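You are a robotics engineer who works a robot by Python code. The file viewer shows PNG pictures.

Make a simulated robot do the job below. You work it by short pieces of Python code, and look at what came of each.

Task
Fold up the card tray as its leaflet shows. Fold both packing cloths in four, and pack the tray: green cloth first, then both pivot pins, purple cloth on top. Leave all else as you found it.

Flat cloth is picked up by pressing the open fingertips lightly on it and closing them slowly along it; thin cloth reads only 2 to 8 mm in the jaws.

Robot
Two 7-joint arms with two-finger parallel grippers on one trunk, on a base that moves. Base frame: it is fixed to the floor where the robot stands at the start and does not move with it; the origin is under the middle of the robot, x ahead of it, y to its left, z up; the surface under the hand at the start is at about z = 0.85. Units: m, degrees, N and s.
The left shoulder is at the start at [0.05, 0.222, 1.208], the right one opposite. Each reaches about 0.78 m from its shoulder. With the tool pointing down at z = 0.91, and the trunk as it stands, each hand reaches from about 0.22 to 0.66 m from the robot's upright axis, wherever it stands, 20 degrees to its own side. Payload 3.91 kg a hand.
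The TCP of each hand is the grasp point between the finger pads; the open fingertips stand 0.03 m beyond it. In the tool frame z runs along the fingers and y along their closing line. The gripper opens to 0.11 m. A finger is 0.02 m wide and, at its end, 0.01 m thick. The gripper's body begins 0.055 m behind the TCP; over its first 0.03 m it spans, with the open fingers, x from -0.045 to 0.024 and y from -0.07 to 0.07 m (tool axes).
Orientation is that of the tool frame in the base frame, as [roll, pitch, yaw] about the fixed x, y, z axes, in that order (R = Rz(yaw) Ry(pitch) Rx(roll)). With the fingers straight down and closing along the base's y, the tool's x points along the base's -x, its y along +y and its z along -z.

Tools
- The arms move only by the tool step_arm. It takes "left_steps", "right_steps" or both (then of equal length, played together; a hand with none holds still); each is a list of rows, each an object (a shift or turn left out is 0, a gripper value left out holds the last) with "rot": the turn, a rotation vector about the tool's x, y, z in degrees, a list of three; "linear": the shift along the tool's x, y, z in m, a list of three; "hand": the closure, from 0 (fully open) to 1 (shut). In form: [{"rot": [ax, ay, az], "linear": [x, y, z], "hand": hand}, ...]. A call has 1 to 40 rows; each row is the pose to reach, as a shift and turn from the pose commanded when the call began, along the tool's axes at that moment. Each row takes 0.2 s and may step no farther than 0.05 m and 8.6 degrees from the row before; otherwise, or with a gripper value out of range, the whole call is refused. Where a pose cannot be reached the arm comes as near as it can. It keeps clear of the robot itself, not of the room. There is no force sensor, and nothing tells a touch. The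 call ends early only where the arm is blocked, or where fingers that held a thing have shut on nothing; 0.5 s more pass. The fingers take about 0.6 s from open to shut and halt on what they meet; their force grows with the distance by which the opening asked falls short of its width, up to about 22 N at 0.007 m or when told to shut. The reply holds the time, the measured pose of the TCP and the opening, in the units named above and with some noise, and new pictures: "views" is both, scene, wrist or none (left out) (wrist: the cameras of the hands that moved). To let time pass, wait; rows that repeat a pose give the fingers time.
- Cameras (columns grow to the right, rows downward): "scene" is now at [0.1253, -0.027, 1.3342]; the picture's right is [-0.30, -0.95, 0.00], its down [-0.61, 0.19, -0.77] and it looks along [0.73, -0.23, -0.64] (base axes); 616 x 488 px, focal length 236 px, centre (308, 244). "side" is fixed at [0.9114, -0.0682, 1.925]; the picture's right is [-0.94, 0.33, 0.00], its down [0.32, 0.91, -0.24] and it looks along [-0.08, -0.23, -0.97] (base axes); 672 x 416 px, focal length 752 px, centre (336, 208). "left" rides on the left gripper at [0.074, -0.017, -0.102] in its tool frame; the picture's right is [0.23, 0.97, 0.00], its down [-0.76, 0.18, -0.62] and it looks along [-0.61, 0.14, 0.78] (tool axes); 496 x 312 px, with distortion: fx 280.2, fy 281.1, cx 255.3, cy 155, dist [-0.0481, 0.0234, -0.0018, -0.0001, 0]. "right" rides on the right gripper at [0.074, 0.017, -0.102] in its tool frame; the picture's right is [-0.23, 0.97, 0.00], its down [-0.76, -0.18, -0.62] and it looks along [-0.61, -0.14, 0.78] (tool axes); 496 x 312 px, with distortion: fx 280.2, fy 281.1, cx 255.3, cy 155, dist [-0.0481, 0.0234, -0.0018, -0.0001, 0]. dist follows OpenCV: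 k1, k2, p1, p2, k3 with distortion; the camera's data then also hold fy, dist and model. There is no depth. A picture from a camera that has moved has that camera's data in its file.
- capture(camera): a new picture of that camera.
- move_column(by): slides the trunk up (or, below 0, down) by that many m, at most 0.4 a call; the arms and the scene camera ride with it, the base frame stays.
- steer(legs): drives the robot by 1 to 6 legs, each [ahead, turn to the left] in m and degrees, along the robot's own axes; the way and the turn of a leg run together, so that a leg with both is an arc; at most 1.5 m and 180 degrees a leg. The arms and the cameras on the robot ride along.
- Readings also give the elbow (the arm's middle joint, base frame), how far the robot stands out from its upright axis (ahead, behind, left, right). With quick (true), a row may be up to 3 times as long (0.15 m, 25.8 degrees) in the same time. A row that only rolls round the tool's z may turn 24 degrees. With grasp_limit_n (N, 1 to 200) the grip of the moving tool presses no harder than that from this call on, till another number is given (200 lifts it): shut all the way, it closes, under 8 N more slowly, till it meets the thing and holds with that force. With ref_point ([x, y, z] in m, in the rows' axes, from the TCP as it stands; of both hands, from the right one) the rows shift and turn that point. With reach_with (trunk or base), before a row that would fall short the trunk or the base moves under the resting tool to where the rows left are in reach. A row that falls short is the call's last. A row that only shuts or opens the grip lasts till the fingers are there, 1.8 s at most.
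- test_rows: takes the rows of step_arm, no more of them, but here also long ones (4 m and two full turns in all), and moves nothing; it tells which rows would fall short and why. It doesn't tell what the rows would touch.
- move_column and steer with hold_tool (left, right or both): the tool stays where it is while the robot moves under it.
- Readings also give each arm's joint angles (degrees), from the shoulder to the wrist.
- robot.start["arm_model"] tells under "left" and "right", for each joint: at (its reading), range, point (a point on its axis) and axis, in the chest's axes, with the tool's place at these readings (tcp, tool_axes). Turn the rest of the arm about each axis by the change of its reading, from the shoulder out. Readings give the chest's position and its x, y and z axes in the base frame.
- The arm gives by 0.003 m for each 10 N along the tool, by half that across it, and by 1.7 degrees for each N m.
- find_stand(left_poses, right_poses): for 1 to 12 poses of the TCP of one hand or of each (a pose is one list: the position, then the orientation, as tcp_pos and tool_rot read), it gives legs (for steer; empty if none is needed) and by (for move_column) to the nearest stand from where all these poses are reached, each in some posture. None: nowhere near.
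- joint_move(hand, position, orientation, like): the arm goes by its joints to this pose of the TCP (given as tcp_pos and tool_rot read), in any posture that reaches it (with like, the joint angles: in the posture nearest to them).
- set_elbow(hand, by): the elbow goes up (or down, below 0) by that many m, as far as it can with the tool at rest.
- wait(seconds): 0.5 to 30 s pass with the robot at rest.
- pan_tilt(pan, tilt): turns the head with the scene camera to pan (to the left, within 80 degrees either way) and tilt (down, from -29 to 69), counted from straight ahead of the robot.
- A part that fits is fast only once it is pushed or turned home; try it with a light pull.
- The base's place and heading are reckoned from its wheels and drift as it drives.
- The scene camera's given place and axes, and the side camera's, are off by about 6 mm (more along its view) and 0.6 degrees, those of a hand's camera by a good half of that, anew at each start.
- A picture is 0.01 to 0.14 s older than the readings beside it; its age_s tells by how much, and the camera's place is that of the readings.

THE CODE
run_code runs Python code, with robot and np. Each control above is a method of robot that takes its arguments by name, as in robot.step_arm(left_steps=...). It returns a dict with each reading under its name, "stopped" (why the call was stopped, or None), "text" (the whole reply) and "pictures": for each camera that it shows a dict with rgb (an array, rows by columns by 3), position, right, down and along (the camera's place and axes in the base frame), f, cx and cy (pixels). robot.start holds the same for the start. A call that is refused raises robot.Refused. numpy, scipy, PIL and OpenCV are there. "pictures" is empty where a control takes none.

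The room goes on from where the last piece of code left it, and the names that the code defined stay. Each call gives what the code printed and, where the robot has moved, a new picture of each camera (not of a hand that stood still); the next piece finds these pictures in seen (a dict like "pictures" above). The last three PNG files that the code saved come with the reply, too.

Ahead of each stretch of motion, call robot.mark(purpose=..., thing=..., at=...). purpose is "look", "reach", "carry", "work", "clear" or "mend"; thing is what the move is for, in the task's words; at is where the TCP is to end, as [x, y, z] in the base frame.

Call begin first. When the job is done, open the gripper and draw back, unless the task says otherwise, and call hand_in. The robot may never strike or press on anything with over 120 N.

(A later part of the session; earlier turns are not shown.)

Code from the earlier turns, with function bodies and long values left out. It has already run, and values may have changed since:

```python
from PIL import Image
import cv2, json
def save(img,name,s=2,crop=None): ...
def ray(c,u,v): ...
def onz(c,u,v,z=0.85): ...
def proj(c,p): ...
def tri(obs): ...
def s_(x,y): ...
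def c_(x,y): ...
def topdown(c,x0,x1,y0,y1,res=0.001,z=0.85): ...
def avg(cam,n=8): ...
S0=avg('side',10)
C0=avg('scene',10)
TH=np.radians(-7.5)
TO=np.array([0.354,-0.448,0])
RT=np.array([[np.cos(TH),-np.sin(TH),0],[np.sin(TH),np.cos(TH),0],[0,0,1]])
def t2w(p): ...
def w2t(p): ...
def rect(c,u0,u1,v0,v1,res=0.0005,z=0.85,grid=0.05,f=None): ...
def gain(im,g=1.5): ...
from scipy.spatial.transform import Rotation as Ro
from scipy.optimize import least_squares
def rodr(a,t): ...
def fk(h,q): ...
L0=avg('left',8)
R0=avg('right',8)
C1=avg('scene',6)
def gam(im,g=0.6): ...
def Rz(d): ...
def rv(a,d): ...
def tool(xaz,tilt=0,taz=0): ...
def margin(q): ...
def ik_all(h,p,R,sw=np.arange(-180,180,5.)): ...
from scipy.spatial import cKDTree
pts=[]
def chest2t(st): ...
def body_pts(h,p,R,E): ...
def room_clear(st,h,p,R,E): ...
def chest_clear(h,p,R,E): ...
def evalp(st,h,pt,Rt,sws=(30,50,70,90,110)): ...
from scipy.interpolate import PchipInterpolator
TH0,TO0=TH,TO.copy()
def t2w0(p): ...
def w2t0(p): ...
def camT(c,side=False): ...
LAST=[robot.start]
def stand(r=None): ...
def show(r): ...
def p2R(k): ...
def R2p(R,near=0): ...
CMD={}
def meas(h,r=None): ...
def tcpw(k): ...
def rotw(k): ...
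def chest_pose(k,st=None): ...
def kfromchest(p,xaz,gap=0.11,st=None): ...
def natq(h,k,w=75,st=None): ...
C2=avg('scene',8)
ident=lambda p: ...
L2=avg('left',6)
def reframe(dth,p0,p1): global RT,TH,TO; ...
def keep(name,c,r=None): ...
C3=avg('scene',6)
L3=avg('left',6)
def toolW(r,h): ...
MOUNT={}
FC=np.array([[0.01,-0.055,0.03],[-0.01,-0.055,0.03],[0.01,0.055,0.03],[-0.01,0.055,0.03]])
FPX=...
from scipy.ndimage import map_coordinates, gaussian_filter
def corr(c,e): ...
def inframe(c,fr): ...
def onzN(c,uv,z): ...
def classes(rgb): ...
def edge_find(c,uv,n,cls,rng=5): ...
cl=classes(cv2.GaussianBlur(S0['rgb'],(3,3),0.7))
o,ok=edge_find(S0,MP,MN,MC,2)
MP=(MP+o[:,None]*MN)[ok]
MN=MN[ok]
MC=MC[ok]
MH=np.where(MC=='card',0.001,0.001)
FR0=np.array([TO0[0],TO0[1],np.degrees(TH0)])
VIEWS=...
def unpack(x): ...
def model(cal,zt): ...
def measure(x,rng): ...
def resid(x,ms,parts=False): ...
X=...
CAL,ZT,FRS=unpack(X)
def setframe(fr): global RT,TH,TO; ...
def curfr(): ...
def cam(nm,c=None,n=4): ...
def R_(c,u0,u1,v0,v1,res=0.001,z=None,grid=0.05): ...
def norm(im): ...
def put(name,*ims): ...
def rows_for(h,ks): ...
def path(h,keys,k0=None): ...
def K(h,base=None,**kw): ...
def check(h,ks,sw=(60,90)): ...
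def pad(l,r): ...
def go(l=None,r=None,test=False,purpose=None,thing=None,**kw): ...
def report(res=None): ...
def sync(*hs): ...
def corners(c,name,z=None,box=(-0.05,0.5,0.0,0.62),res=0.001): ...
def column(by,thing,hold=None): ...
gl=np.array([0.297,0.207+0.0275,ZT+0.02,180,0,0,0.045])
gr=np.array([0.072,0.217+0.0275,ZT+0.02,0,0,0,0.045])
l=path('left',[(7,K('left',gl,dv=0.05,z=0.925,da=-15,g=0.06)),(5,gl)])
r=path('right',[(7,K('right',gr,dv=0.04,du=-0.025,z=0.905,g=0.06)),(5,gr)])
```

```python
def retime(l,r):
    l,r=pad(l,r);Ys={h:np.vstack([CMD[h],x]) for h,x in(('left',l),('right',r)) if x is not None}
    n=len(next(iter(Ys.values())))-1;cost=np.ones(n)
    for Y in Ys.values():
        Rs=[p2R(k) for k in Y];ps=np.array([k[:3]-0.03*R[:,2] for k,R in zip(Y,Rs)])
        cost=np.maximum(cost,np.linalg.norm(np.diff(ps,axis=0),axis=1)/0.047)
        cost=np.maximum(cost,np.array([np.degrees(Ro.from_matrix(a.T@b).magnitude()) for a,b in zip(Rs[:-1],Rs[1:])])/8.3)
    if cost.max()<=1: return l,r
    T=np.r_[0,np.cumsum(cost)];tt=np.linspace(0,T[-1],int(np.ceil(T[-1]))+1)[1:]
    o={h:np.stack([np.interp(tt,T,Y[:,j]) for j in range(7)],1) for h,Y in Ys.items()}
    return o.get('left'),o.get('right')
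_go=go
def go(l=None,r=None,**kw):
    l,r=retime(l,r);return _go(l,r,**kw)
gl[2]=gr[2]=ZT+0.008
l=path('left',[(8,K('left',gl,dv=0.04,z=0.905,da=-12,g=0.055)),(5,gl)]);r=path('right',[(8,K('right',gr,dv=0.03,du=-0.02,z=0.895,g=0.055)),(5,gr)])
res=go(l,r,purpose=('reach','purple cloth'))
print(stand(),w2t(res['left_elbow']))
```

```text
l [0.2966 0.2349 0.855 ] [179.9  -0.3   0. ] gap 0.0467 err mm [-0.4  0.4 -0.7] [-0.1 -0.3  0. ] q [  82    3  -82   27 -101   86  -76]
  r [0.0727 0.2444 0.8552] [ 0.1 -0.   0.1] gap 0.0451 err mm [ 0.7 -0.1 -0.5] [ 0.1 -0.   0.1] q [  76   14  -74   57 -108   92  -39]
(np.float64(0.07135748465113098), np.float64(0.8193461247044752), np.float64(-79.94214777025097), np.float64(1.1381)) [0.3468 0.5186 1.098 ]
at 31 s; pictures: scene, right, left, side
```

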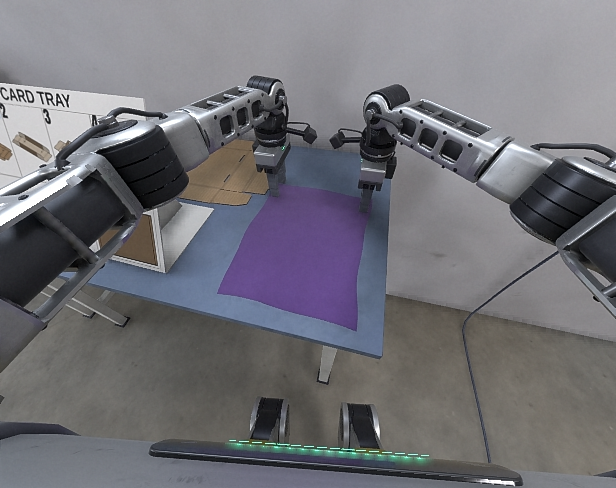

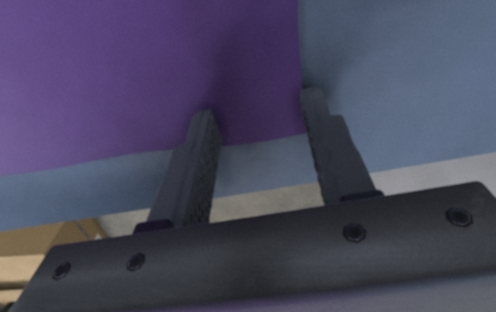

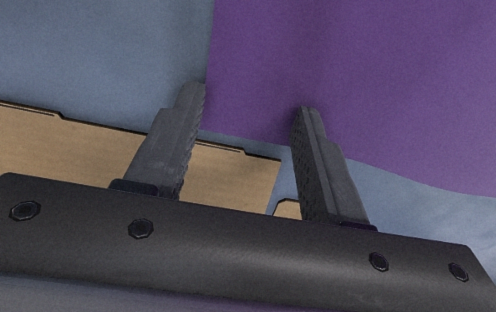

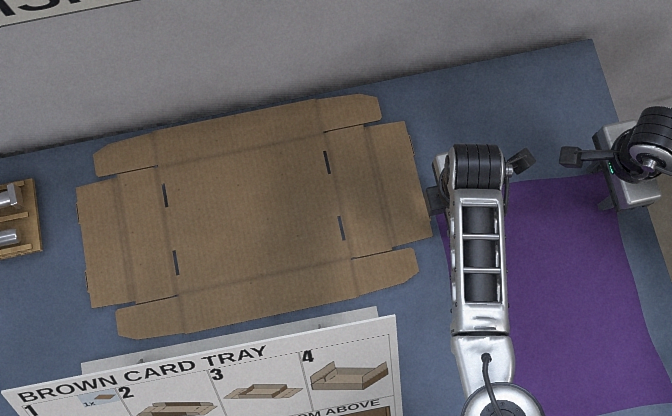

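```python
L4=avg('left',6);R4=avg('right',6)
VIEWS+=[('left',L4,2),('right',R4,2)]
MH=np.where(MC=='card',0.0008,0.001)
for rng in(5,3):
    ms=measure(X,rng);X=least_squares(resid,X,args=(ms,),x_scale='jac').x
    print(rng,[(len(e),round(float(np.sqrt(np.mean(e**2))),2)) for e in resid(X,ms,True) if len(e)])
print(X[:24].reshape(4,6),X[24],X[25:])
put('a.png',R_(cam('left',L4),0.24,0.40,0.12,0.30,0.00025,grid=0.02),R_(cam('right',R4),-0.02,0.14,0.12,0.30,0.00025,grid=0.02))
save(gam(L4['rgb'],0.8),'b.png',4.5,(0,70,330,230))
```

```text
5 [(77, 0.2), (98, 0.24), (27, 0.5), (24, 0.27), (52, 0.16), (77, 0.13), (78, 0.29), (99, 0.3), (30, 0.92), (19, 0.89), (8, 1.22), (8, 1.35)]
3 [(83, 0.19), (110, 0.23), (27, 0.51), (25, 0.25), (59, 0.15), (80, 0.12), (82, 0.32), (102, 0.21), (30, 0.87), (18, 0.17), (8, 1.2), (8, 1.35)]
[[ 0.1704  5.0726  1.6497 -0.0194 -0.4406  0.4754]
 [-1.4334 -7.2144 -4.5374  0.0351 -0.6524  0.1764]
 [ 2.448  -2.322   6.6979 -0.5323  0.2204 -0.5479]
 [-1.2775 -2.588   3.1897 -0.086  -0.025   0.1761]] 0.8486749658262314 [ 0.3118 -0.4373 -9.7691  0.3119 -0.4368 -9.8169]
at 31 s; pictures: a.png, b.png
```

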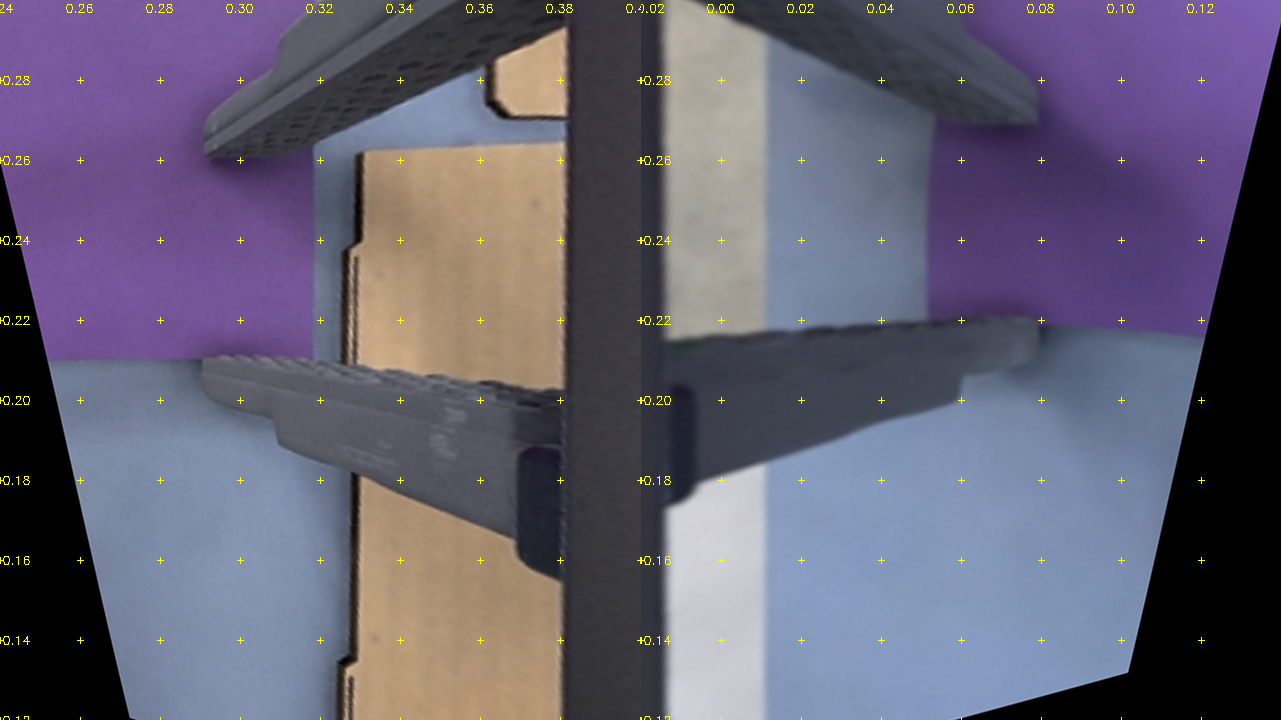

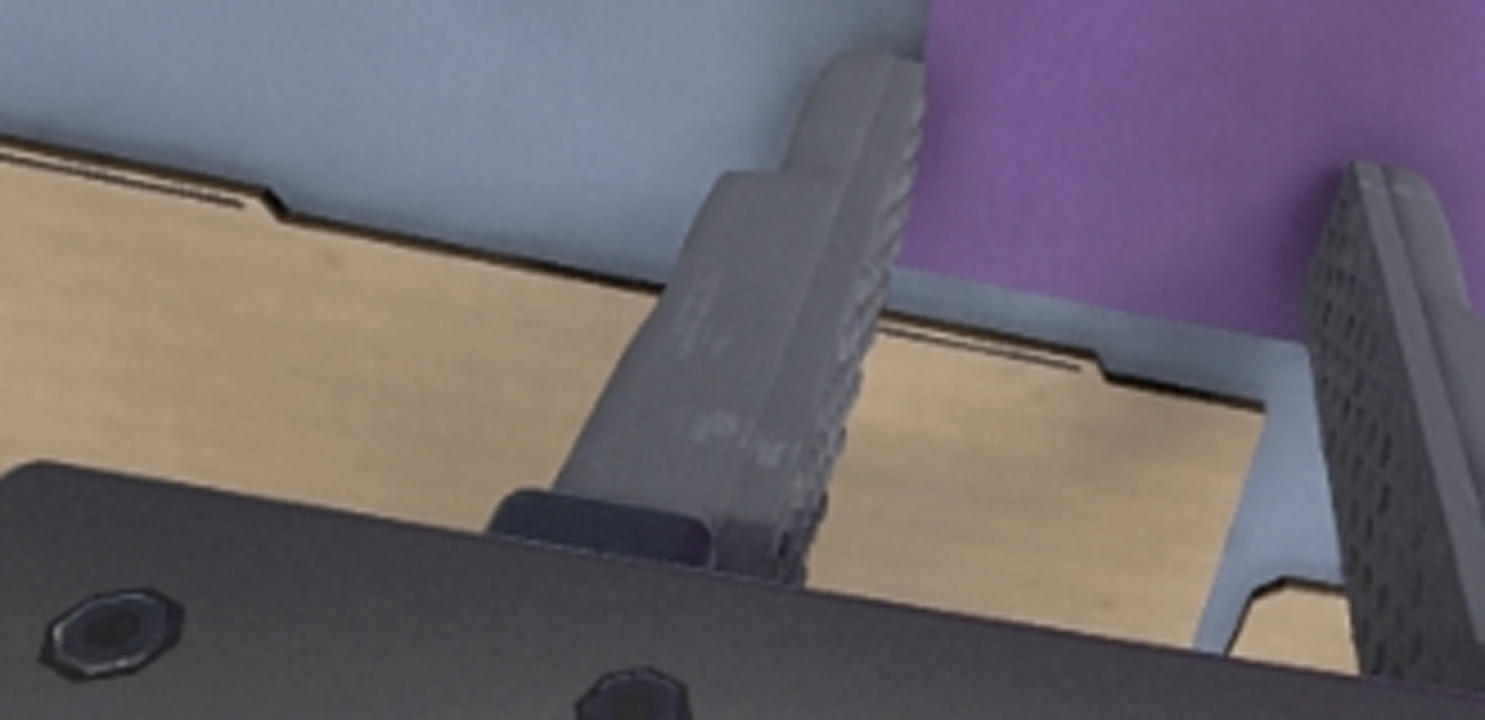

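```python
CAL,ZT,FRS=unpack(X);setframe(FRS[2]);sync()
CMD['left'][3:]=[180,0,0,0.045];CMD['right'][3:]=[0,0,0,0.045];report()
l=path('left',[(3,K('left',dv=0.004,du=0.002,z=0.8478))]);r=path('right',[(3,K('right',dv=0.003,du=-0.002,z=0.8478))])
res=go(l,r,purpose=('reach','purple cloth'))
```

```text
l [0.2964 0.2349 0.855 ] [179.8  -0.3   0. ] gap 0.0467 err mm [0. 0. 0.] [-0.2 -0.3  0. ] q [  82    3  -82   27 -101   86  -76]
  r [0.0725 0.2446 0.8552] [ 0.  -0.   0.1] gap 0.0451 err mm [0. 0. 0.] [ 0.  -0.   0.1] q [  76   14  -74   57 -108   92  -39]
  l [0.2981 0.2387 0.8516] [179.7   0.2  -0.1] gap 0.0435 err mm [-0.3 -0.2  3.8] [-0.3  0.2 -0.1] q [  81    4  -82   30 -101   86  -75]
  r [0.0706 0.2477 0.8511] [0.1 0.2 0. ] gap 0.0451 err mm [0.1 0.1 3.3] [0.1 0.2 0. ] q [  75   15  -74   58 -108   92  -39]
at 32 s; pictures: scene, right, left, side
```

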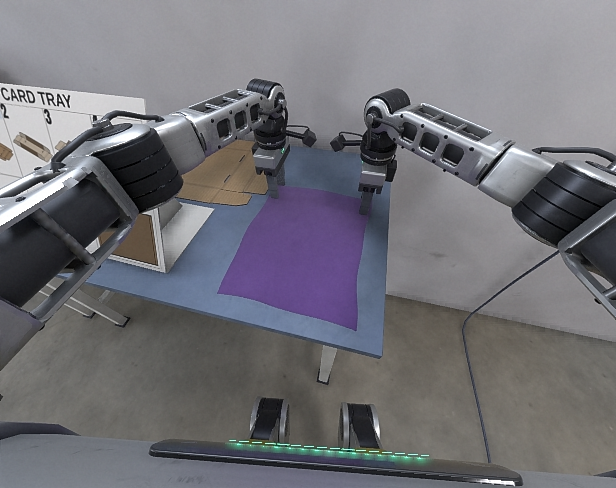

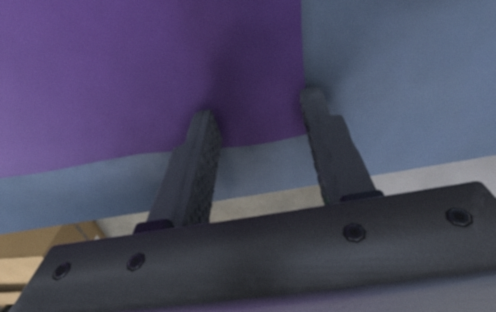

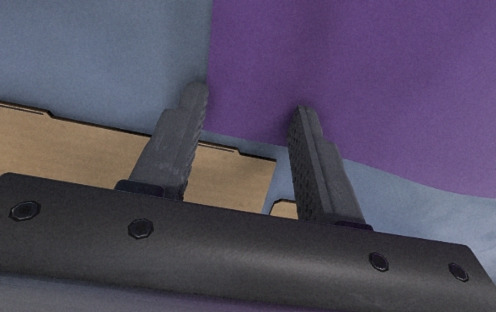

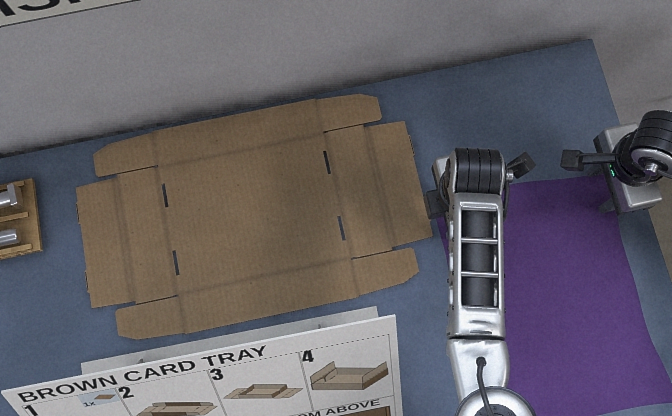

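```python
def closerows(h,z,n=8,g1=0.0):
    k=CMD[h];return np.array([K(h,z=z,g=k[6]+(g1-k[6])*i/n) for i in range(1,n+1)])
res=go(closerows('left',0.8497),closerows('right',0.8495),purpose=('work','purple cloth'))
```

```text
l [0.2984 0.2384 0.8519] [180.   -0.2   0.1] gap 0.0026 err mm [ 0.  -0.6  2.2] [ 0.  -0.2  0.1] q [  81    4  -82   30 -101   86  -75]
  r [0.0708 0.248  0.8512] [ 0.2  0.2 -0.2] gap 0.0022 err mm [0.3 0.4 1.7] [ 0.2  0.2 -0.2] q [  75   15  -74   59 -109   92  -38]
at 35 s; pictures: scene, right, left, side
```

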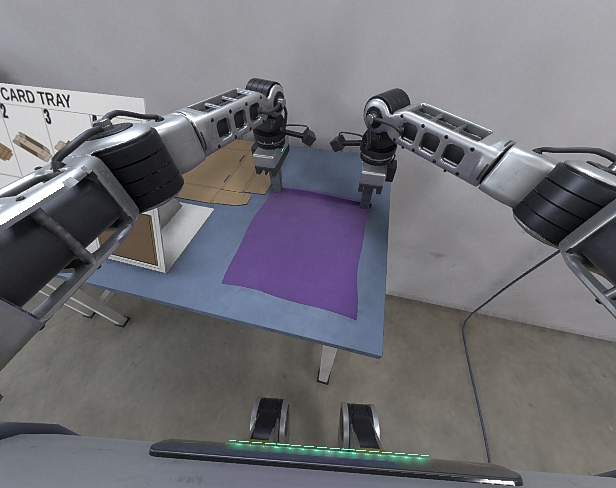

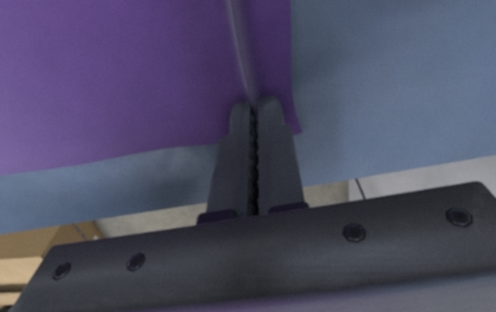

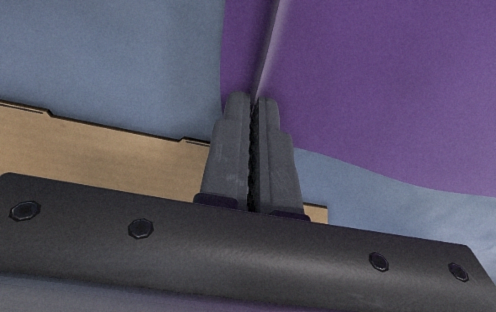

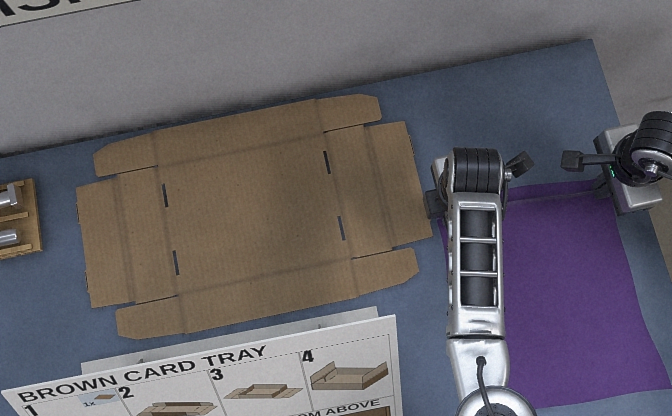

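```python
c=cam('scene');q=corners(c,'purple');print(q)
vl=q[2][1]+0.001-0.1695;vr=q[3][1]+0.001-0.1695
def seq(h,u,vm):
    a=K(h,dv=-0.006,g=0.042,z=0.8503)
    return path(h,[(5,a),(2,K(h,a,z=0.866,dv=0.004,g=0.045)),(4,K(h,a,z=0.876,v=vm-0.02,u=u,g=0.045)),(2,K(h,a,z=0.862,v=vm,u=u,g=0.045))])
l=seq('left',0.303,vl);r=seq('right',0.082,vr)
go(l,r,test=True)
res=go(l,r,purpose=('mend','purple cloth'))
c=cam('scene');print(corners(c,'purple'))
put('a.png',R_(c,-0.05,0.5,0.1,0.62,0.0007),R_(cam('side'),-0.05,0.5,0.1,0.62,0.0007))
```

```text
[[0.055 0.231]
 [0.315 0.24 ]
 [0.319 0.522]
 [0.06  0.535]]
left: stand 0.024 wall 0.175 chest 0.178 jointmargin 23 step 0.031/0.0 n=13
right: stand 0.256 wall 0.184 chest 0.186 jointmargin 29 step 0.033/0.0 n=13
every row is in reach
  l [0.3038 0.3534 0.8619] [180.    0.   -0.1] gap 0.0442 err mm [ 0.8 -0.1 -0.1] [ 0.   0.  -0.1] q [  78   32  -82   85 -101   90  -48]
  r [0.0811 0.3666 0.8624] [-0.1  0.1 -0.2] gap 0.0451 err mm [-0.9  0.1  0.4] [-0.1  0.1 -0.2] q [  70   24  -75   94 -108   98  -13]
[[0.117 0.208]
 [0.311 0.204]
 [0.319 0.526]
 [0.059 0.539]]
at 38 s; pictures: scene, right, left, side, a.png
```

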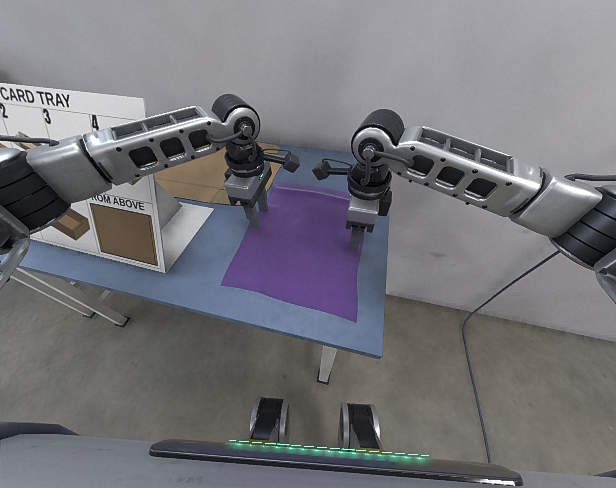

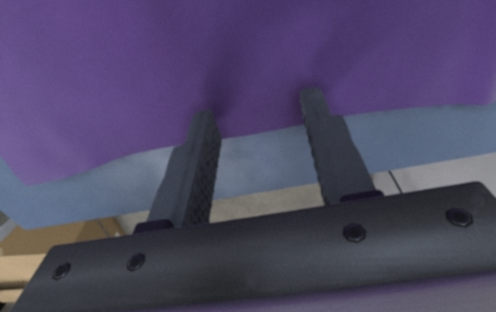

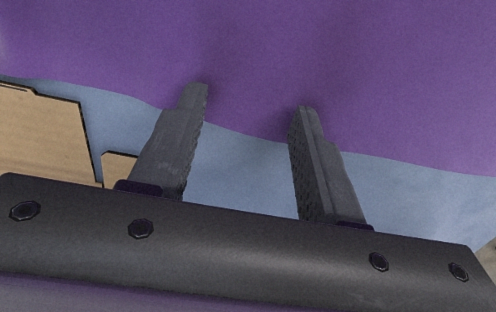

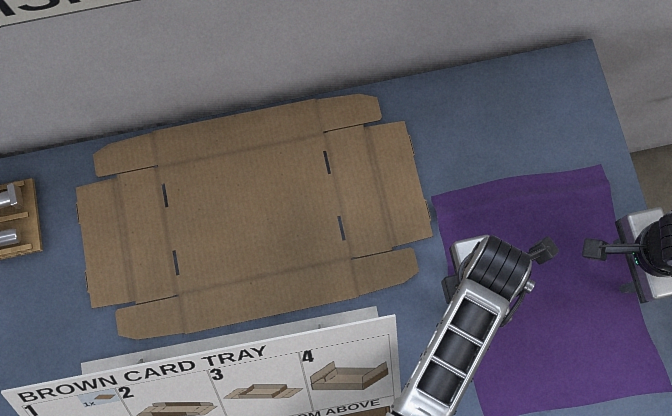

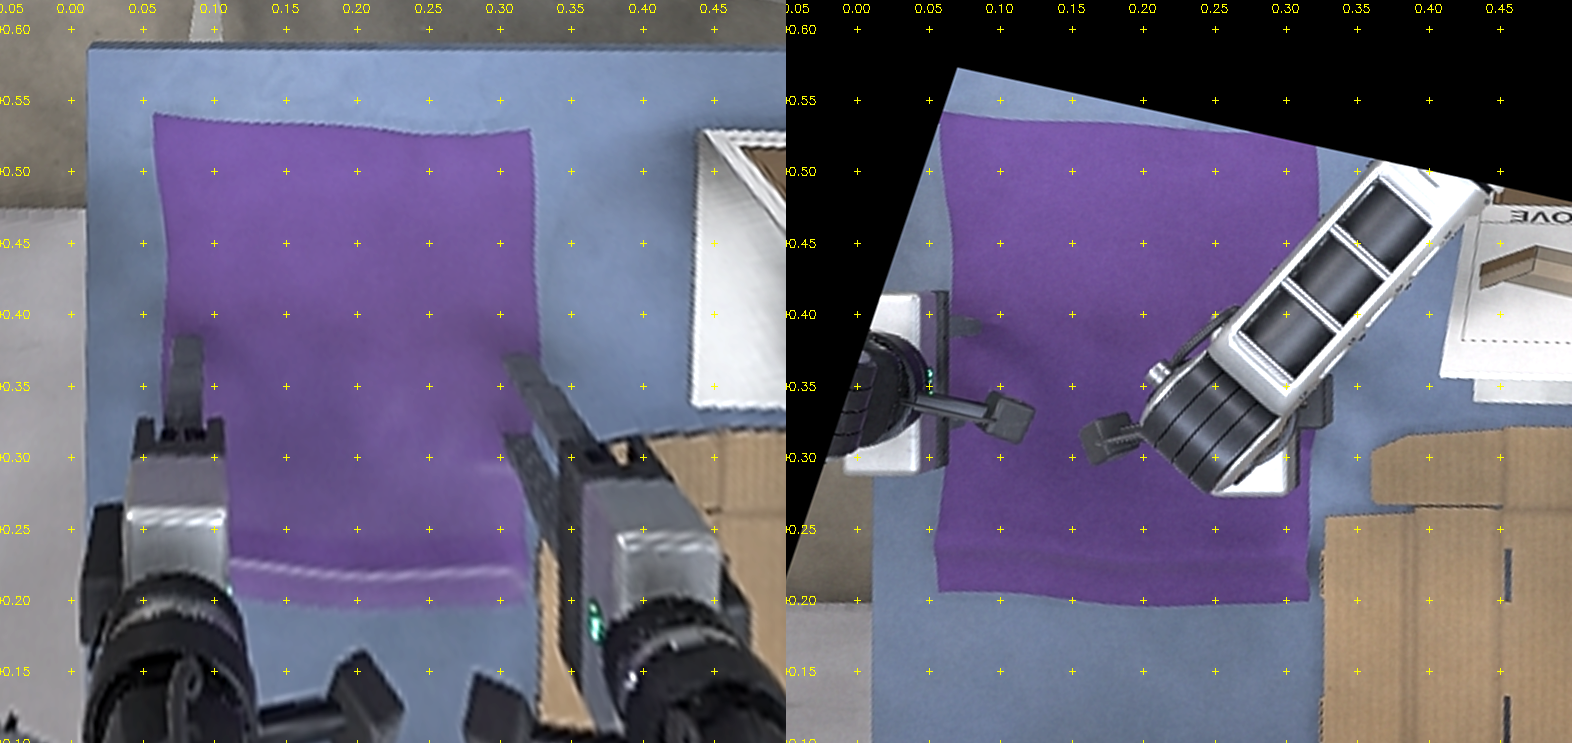

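```python
def pinch(h,k,zt,n=8):
    a=path(h,[(3,K(h,k,z=zt))]);g=k[6]
    return np.vstack([a,[K(h,a[-1],g=g*(1-i/n)) for i in range(1,n+1)]])
l=pinch('left',K('left',u=0.304,v=0.360),0.8497);r=pinch('right',K('right',u=0.083,v=0.371),0.8495)
res=go(l,r,purpose=('reach','purple cloth'))
c=cam('scene');print(corners(c,'purple'))
put('a.png',R_(c,-0.05,0.5,0.1,0.62,0.0007),R_(cam('side'),-0.05,0.5,0.1,0.62,0.0007))
```

```text
l [0.3042 0.3601 0.8516] [179.8  -0.   -0. ] gap 0.0096 err mm [0.2 0.1 1.9] [-0.2 -0.  -0. ] q [  76   32  -82   86 -102   89  -47]
  r [0.0827 0.3715 0.8513] [ 0.   0.1 -0.1] gap 0.0096 err mm [-0.3  0.5  1.8] [ 0.   0.1 -0.1] q [  69   24  -76   95 -109   97  -13]
[[0.116 0.217]
 [0.311 0.218]
 [0.319 0.512]
 [0.059 0.523]]
at 42 s; pictures: scene, right, left, side, a.png
```

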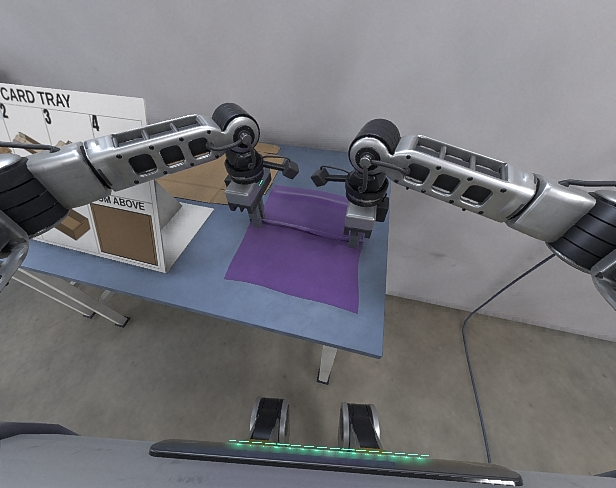

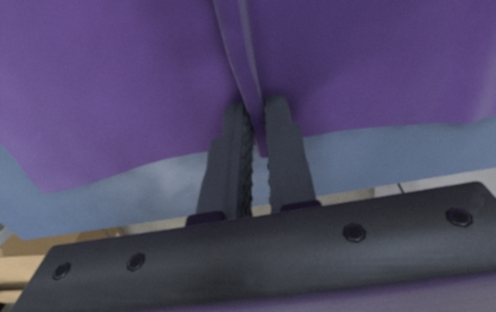

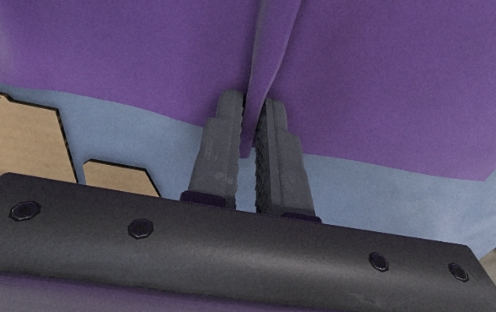

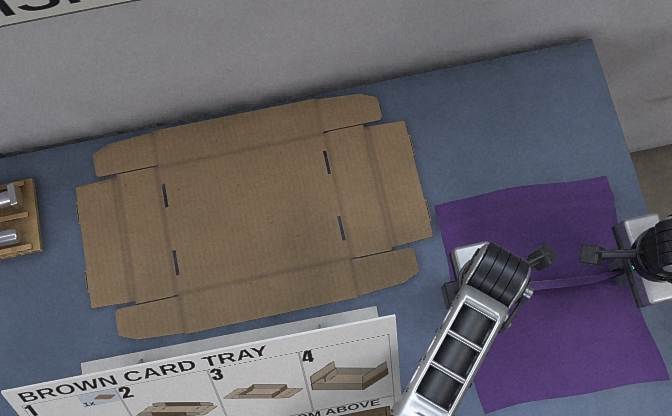

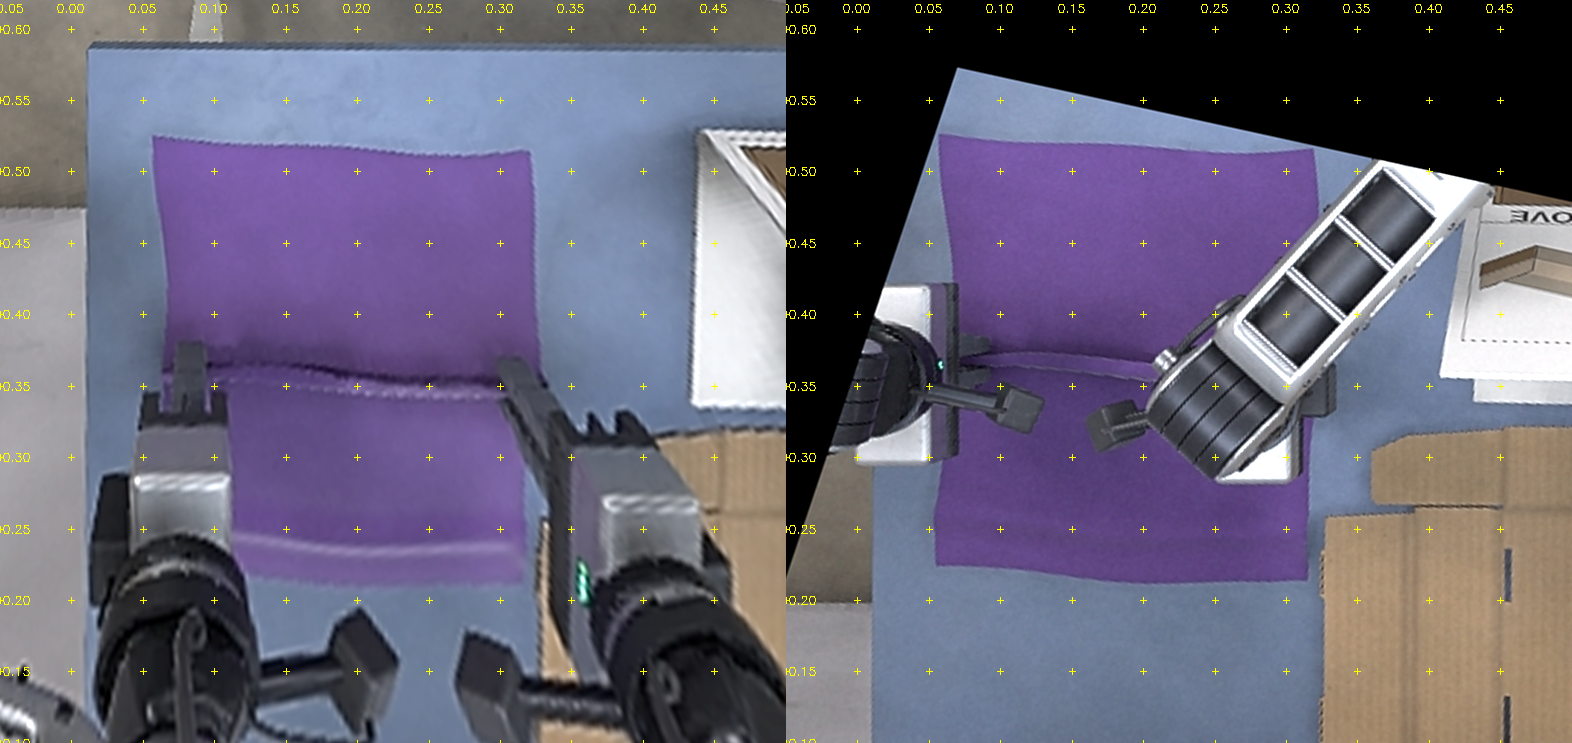

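```python
rr=robot.capture(camera='left');print(rr['text'])
save(np.hstack([rr['pictures']['left']['rgb'][:,150:350],robot.capture(camera='right')['pictures']['right']['rgb'][:,150:350]]),'a.png',3)
def layl(h,du,dv):
    u=CMD[h][0]
    up=[(4,K(h,z=0.93,dv=0.015)),(4,K(h,z=1.012,v=0.46+dv,u=u+du*0.6)),(5,K(h,z=1.022,v=0.565+dv,u=u+du))]
    return path(h,up)
l=layl('left',-0.02,-0.003);r=layl('right',-0.02,0.003)
go(l,r,test=True)
```

```text
taken
left: stand 0.026 wall 0.303 chest 0.097 jointmargin 11 step 0.034/0.0 n=13
right: stand 0.246 wall 0.314 chest 0.048 jointmargin 13 step 0.033/0.0 n=13
every row is in reach
at 42 s; pictures: scene, side, a.png
```

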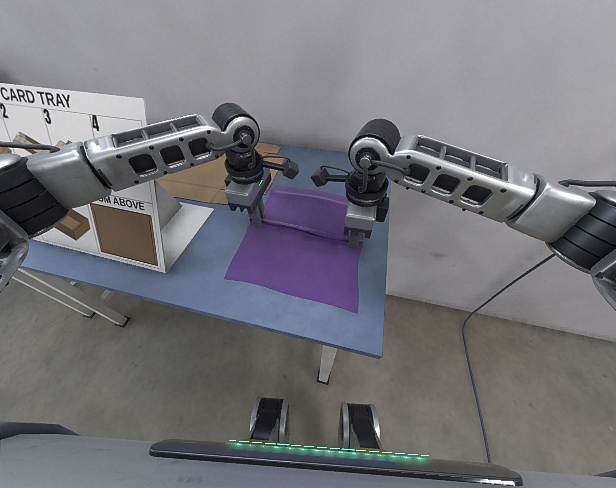

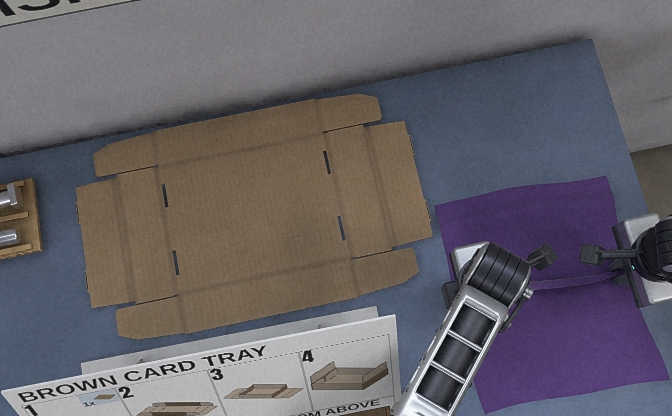

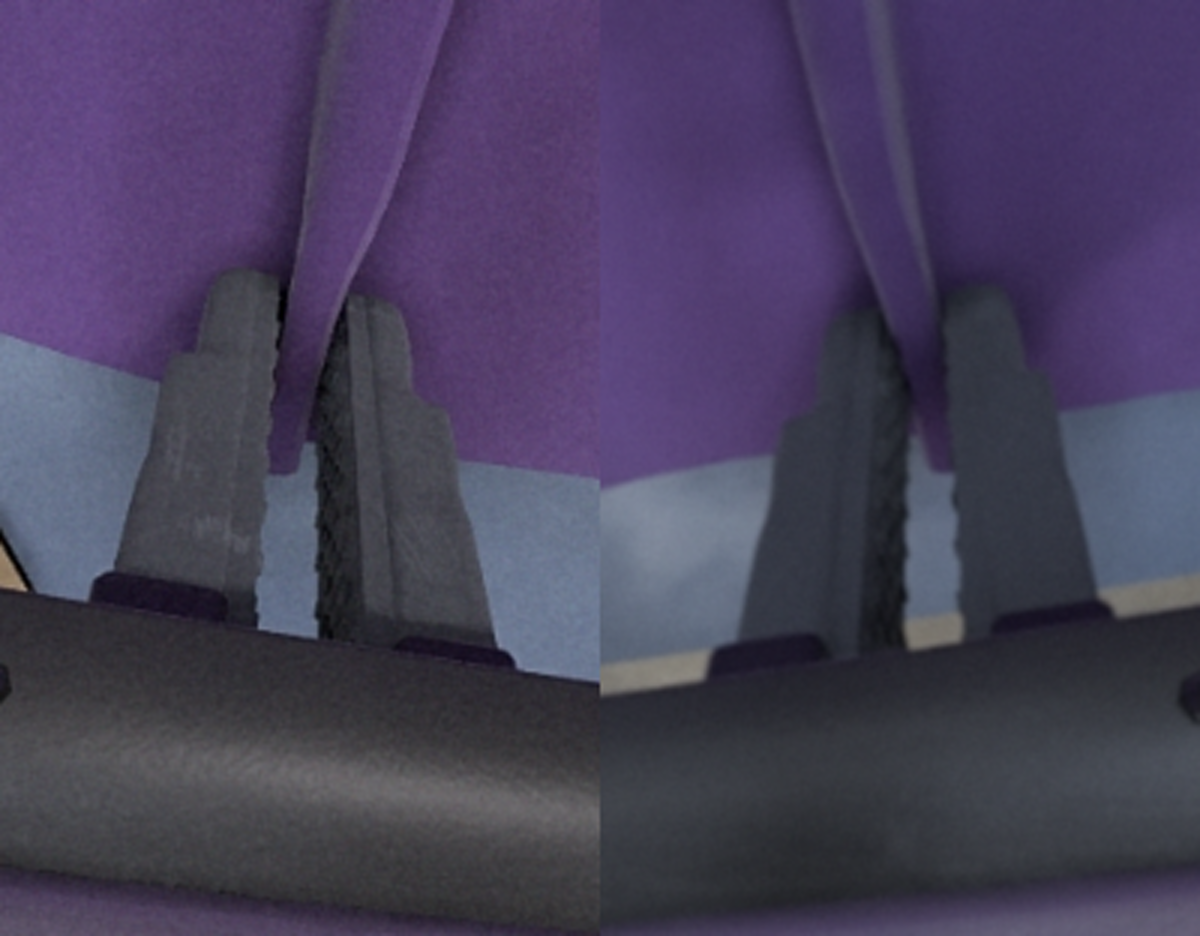

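```python
res=go(l,r,purpose=('work','purple cloth'))
```

```text
l [0.2841 0.5619 1.0219] [179.8  -0.   -0. ] gap 0.0096 err mm [ 0.1 -0.1 -0.1] [-0.2 -0.  -0. ] q [ 98  51 -74 133 -70 102 -15]
  r [0.0624 0.5686 1.0221] [ 0.   0.  -0.1] gap 0.0096 err mm [-0.6  0.6  0.1] [ 0.   0.  -0.1] q [101  24 -75 131 -69  98  30]
at 46 s; pictures: scene, right, left, side
```

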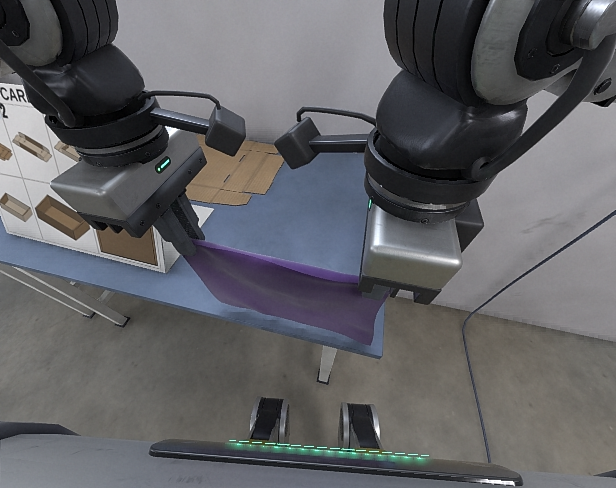

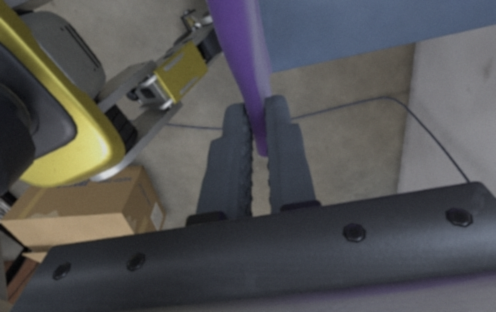

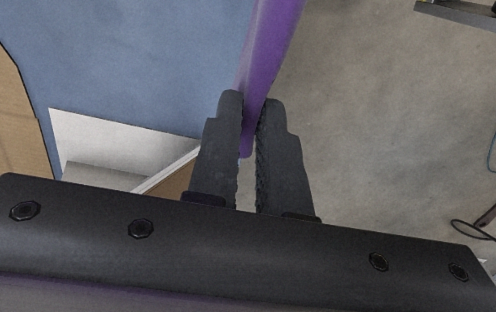

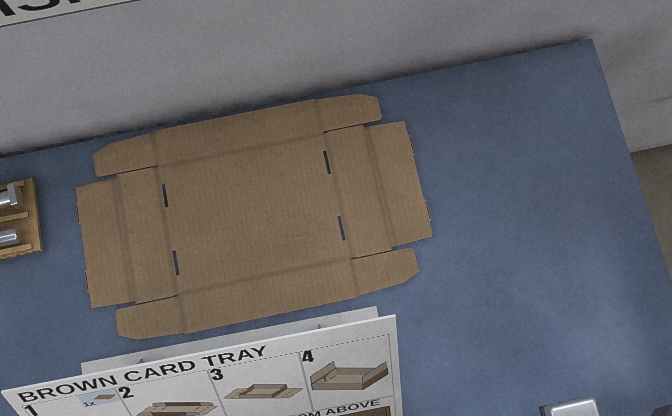

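```python
def laydown(h):
    v=CMD[h][1]
    return path(h,[(3,K(h,v=v-0.010,z=0.996)),(3,K(h,v=v-0.055,z=0.957,tv=6)),(3,K(h,v=v-0.105,z=0.908,tv=16)),(4,K(h,v=v-0.146,z=0.864,tv=25))])
l=laydown('left');r=laydown('right')
go(l,r,test=True)
```

```text
left: stand 0.029 wall 0.298 chest 0.098 jointmargin 10 step 0.026/3.7 n=13
right: stand 0.265 wall 0.304 chest 0.049 jointmargin 13 step 0.026/3.7 n=13
every row is in reach
at 47 s; pictures: scene, side
```

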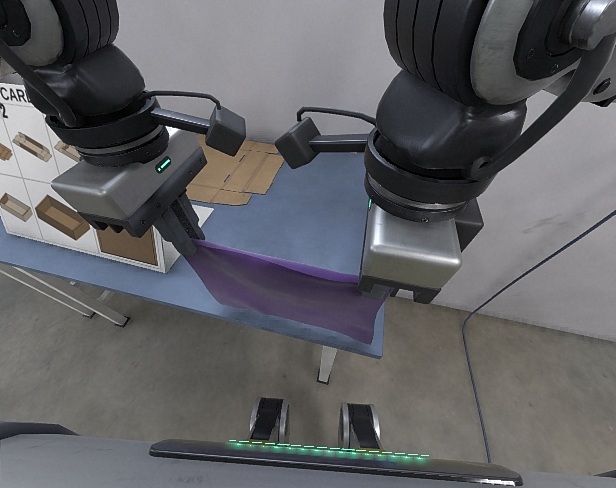

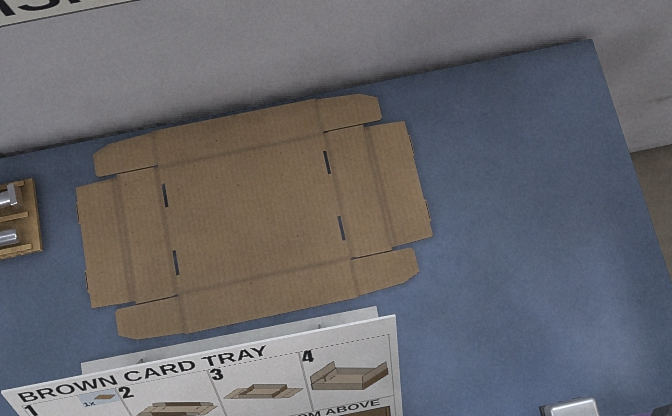

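```python
res=go(l,r,purpose=('carry','purple cloth'))
put('a.png',R_(cam('scene'),-0.05,0.5,0.25,0.62,0.0007),R_(cam('side'),-0.05,0.5,0.25,0.62,0.0007))
```

```text
l [0.284  0.416  0.8635] [179.9   0.   25.2] gap 0.0096 err mm [ 0.   0.  -0.5] [-0.1  0.   0.2] q [ 81  24 -90  73 -81 104 -50]
  r [0.0628 0.4225 0.8642] [ 0.2  0.1 25.2] gap 0.0093 err mm [-0.2  0.5  0.2] [0.2 0.1 0.2] q [ 78  26 -87  86 -77  96 -19]
at 50 s; pictures: scene, right, left, side, a.png
```

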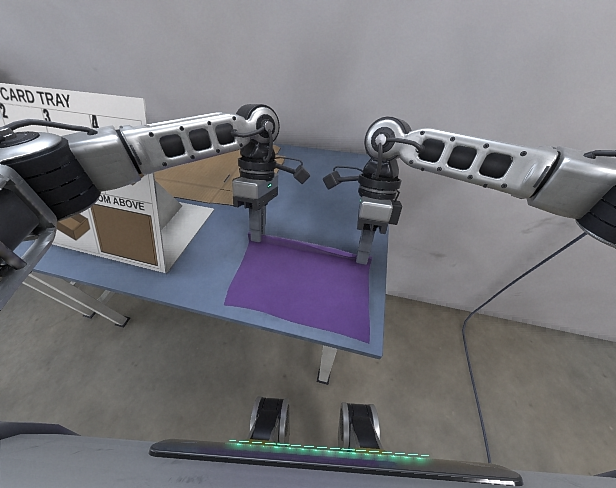

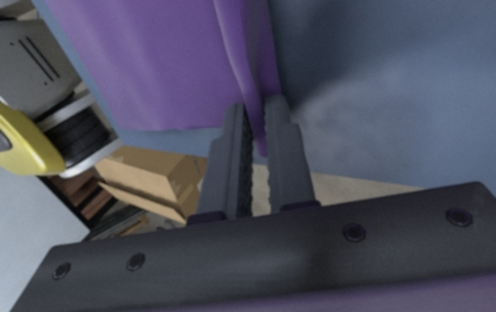

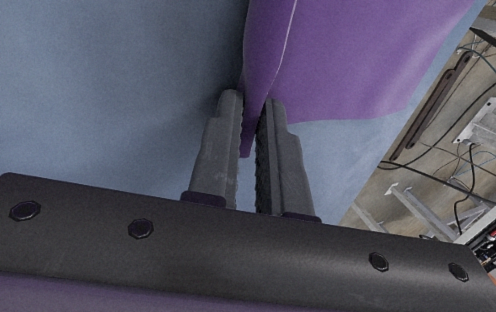

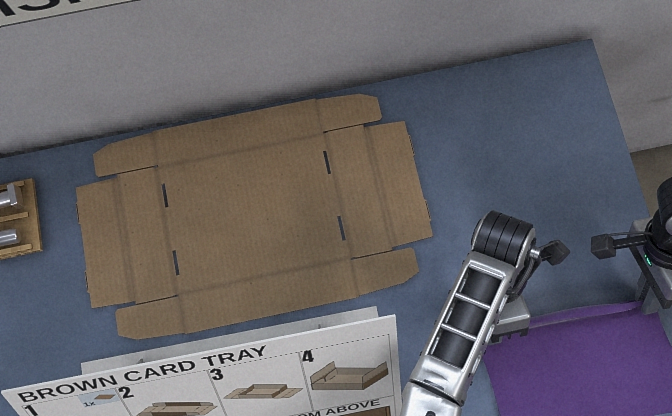

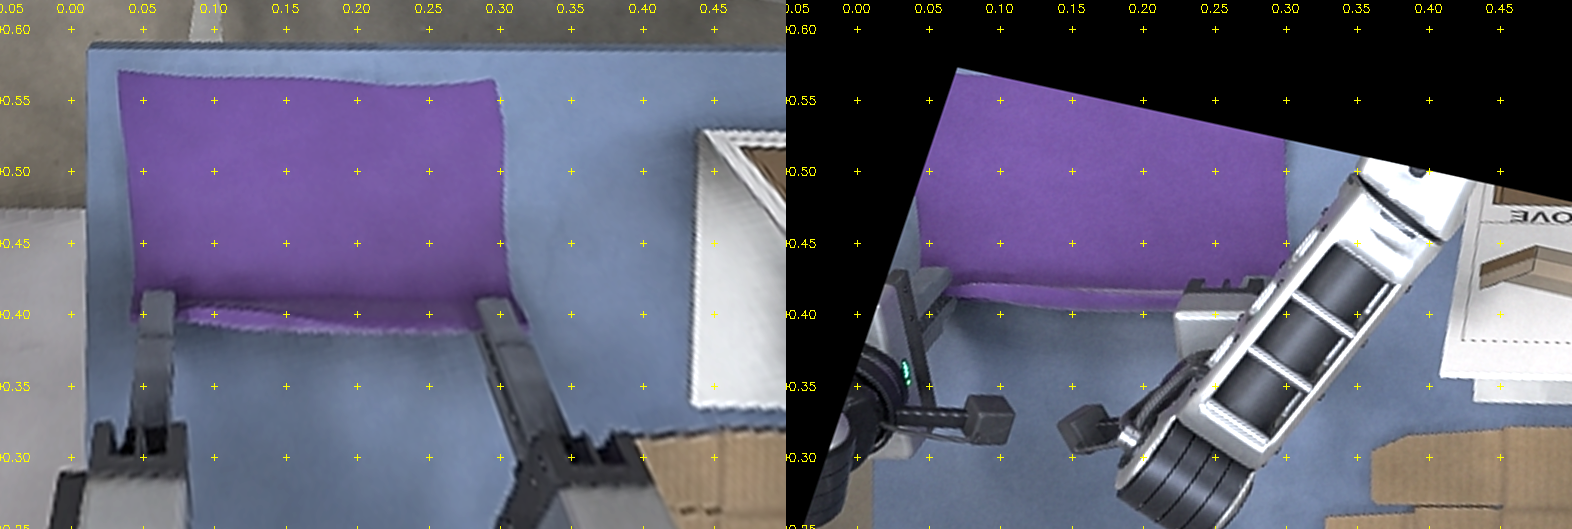

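```python
def rel(h,fin):
    a=K(h,g=0.032,dv=-0.010,dz=0.002)
    b=K(h,a,dv=-0.022,dz=0.035,tv=20)
    return path(h,[(3,a),(3,b),(9,fin)])
st=stand()
fl=kfromchest([0.37,0.16,0.95],250,0.05);fr=kfromchest([0.36,-0.15,0.95],45,0.08);print(fl,fr)
l=rel('left',fl);r=rel('right',fr)
go(l,r,test=True)
res=go(l,r,purpose=('clear','purple cloth'))
put('a.png',R_(cam('scene'),-0.05,0.5,0.25,0.62,0.0007),R_(cam('left'),-0.05,0.5,0.25,0.62,0.0007))
```

```text
[  0.2934   0.4829   0.95   170.0169   0.       0.       0.05  ] [ -0.0136   0.4388   0.95   -34.9831   0.       0.       0.08  ]
left: stand 0.029 wall 0.281 chest 0.179 jointmargin 12 step 0.019/3.4 n=15
right: stand 0.276 wall 0.287 chest 0.172 jointmargin 20 step 0.017/6.5 n=15
every row is in reach
  l [0.2939 0.4824 0.9497] [170.1  -0.1   0.1] gap 0.0496 err mm [ 0.6 -0.5 -0.3] [ 0.1 -0.1  0.1] q [ 90  47 -84 120 -87  96 -38]
  r [-0.014   0.4386  0.9501] [-35.2  -0.1  -0.2] gap 0.0781 err mm [-0.4 -0.2  0.1] [-0.2 -0.1 -0.2] q [ 92  47 -86 122 -86  94  31]
at 54 s; pictures: scene, right, left, side, a.png
```

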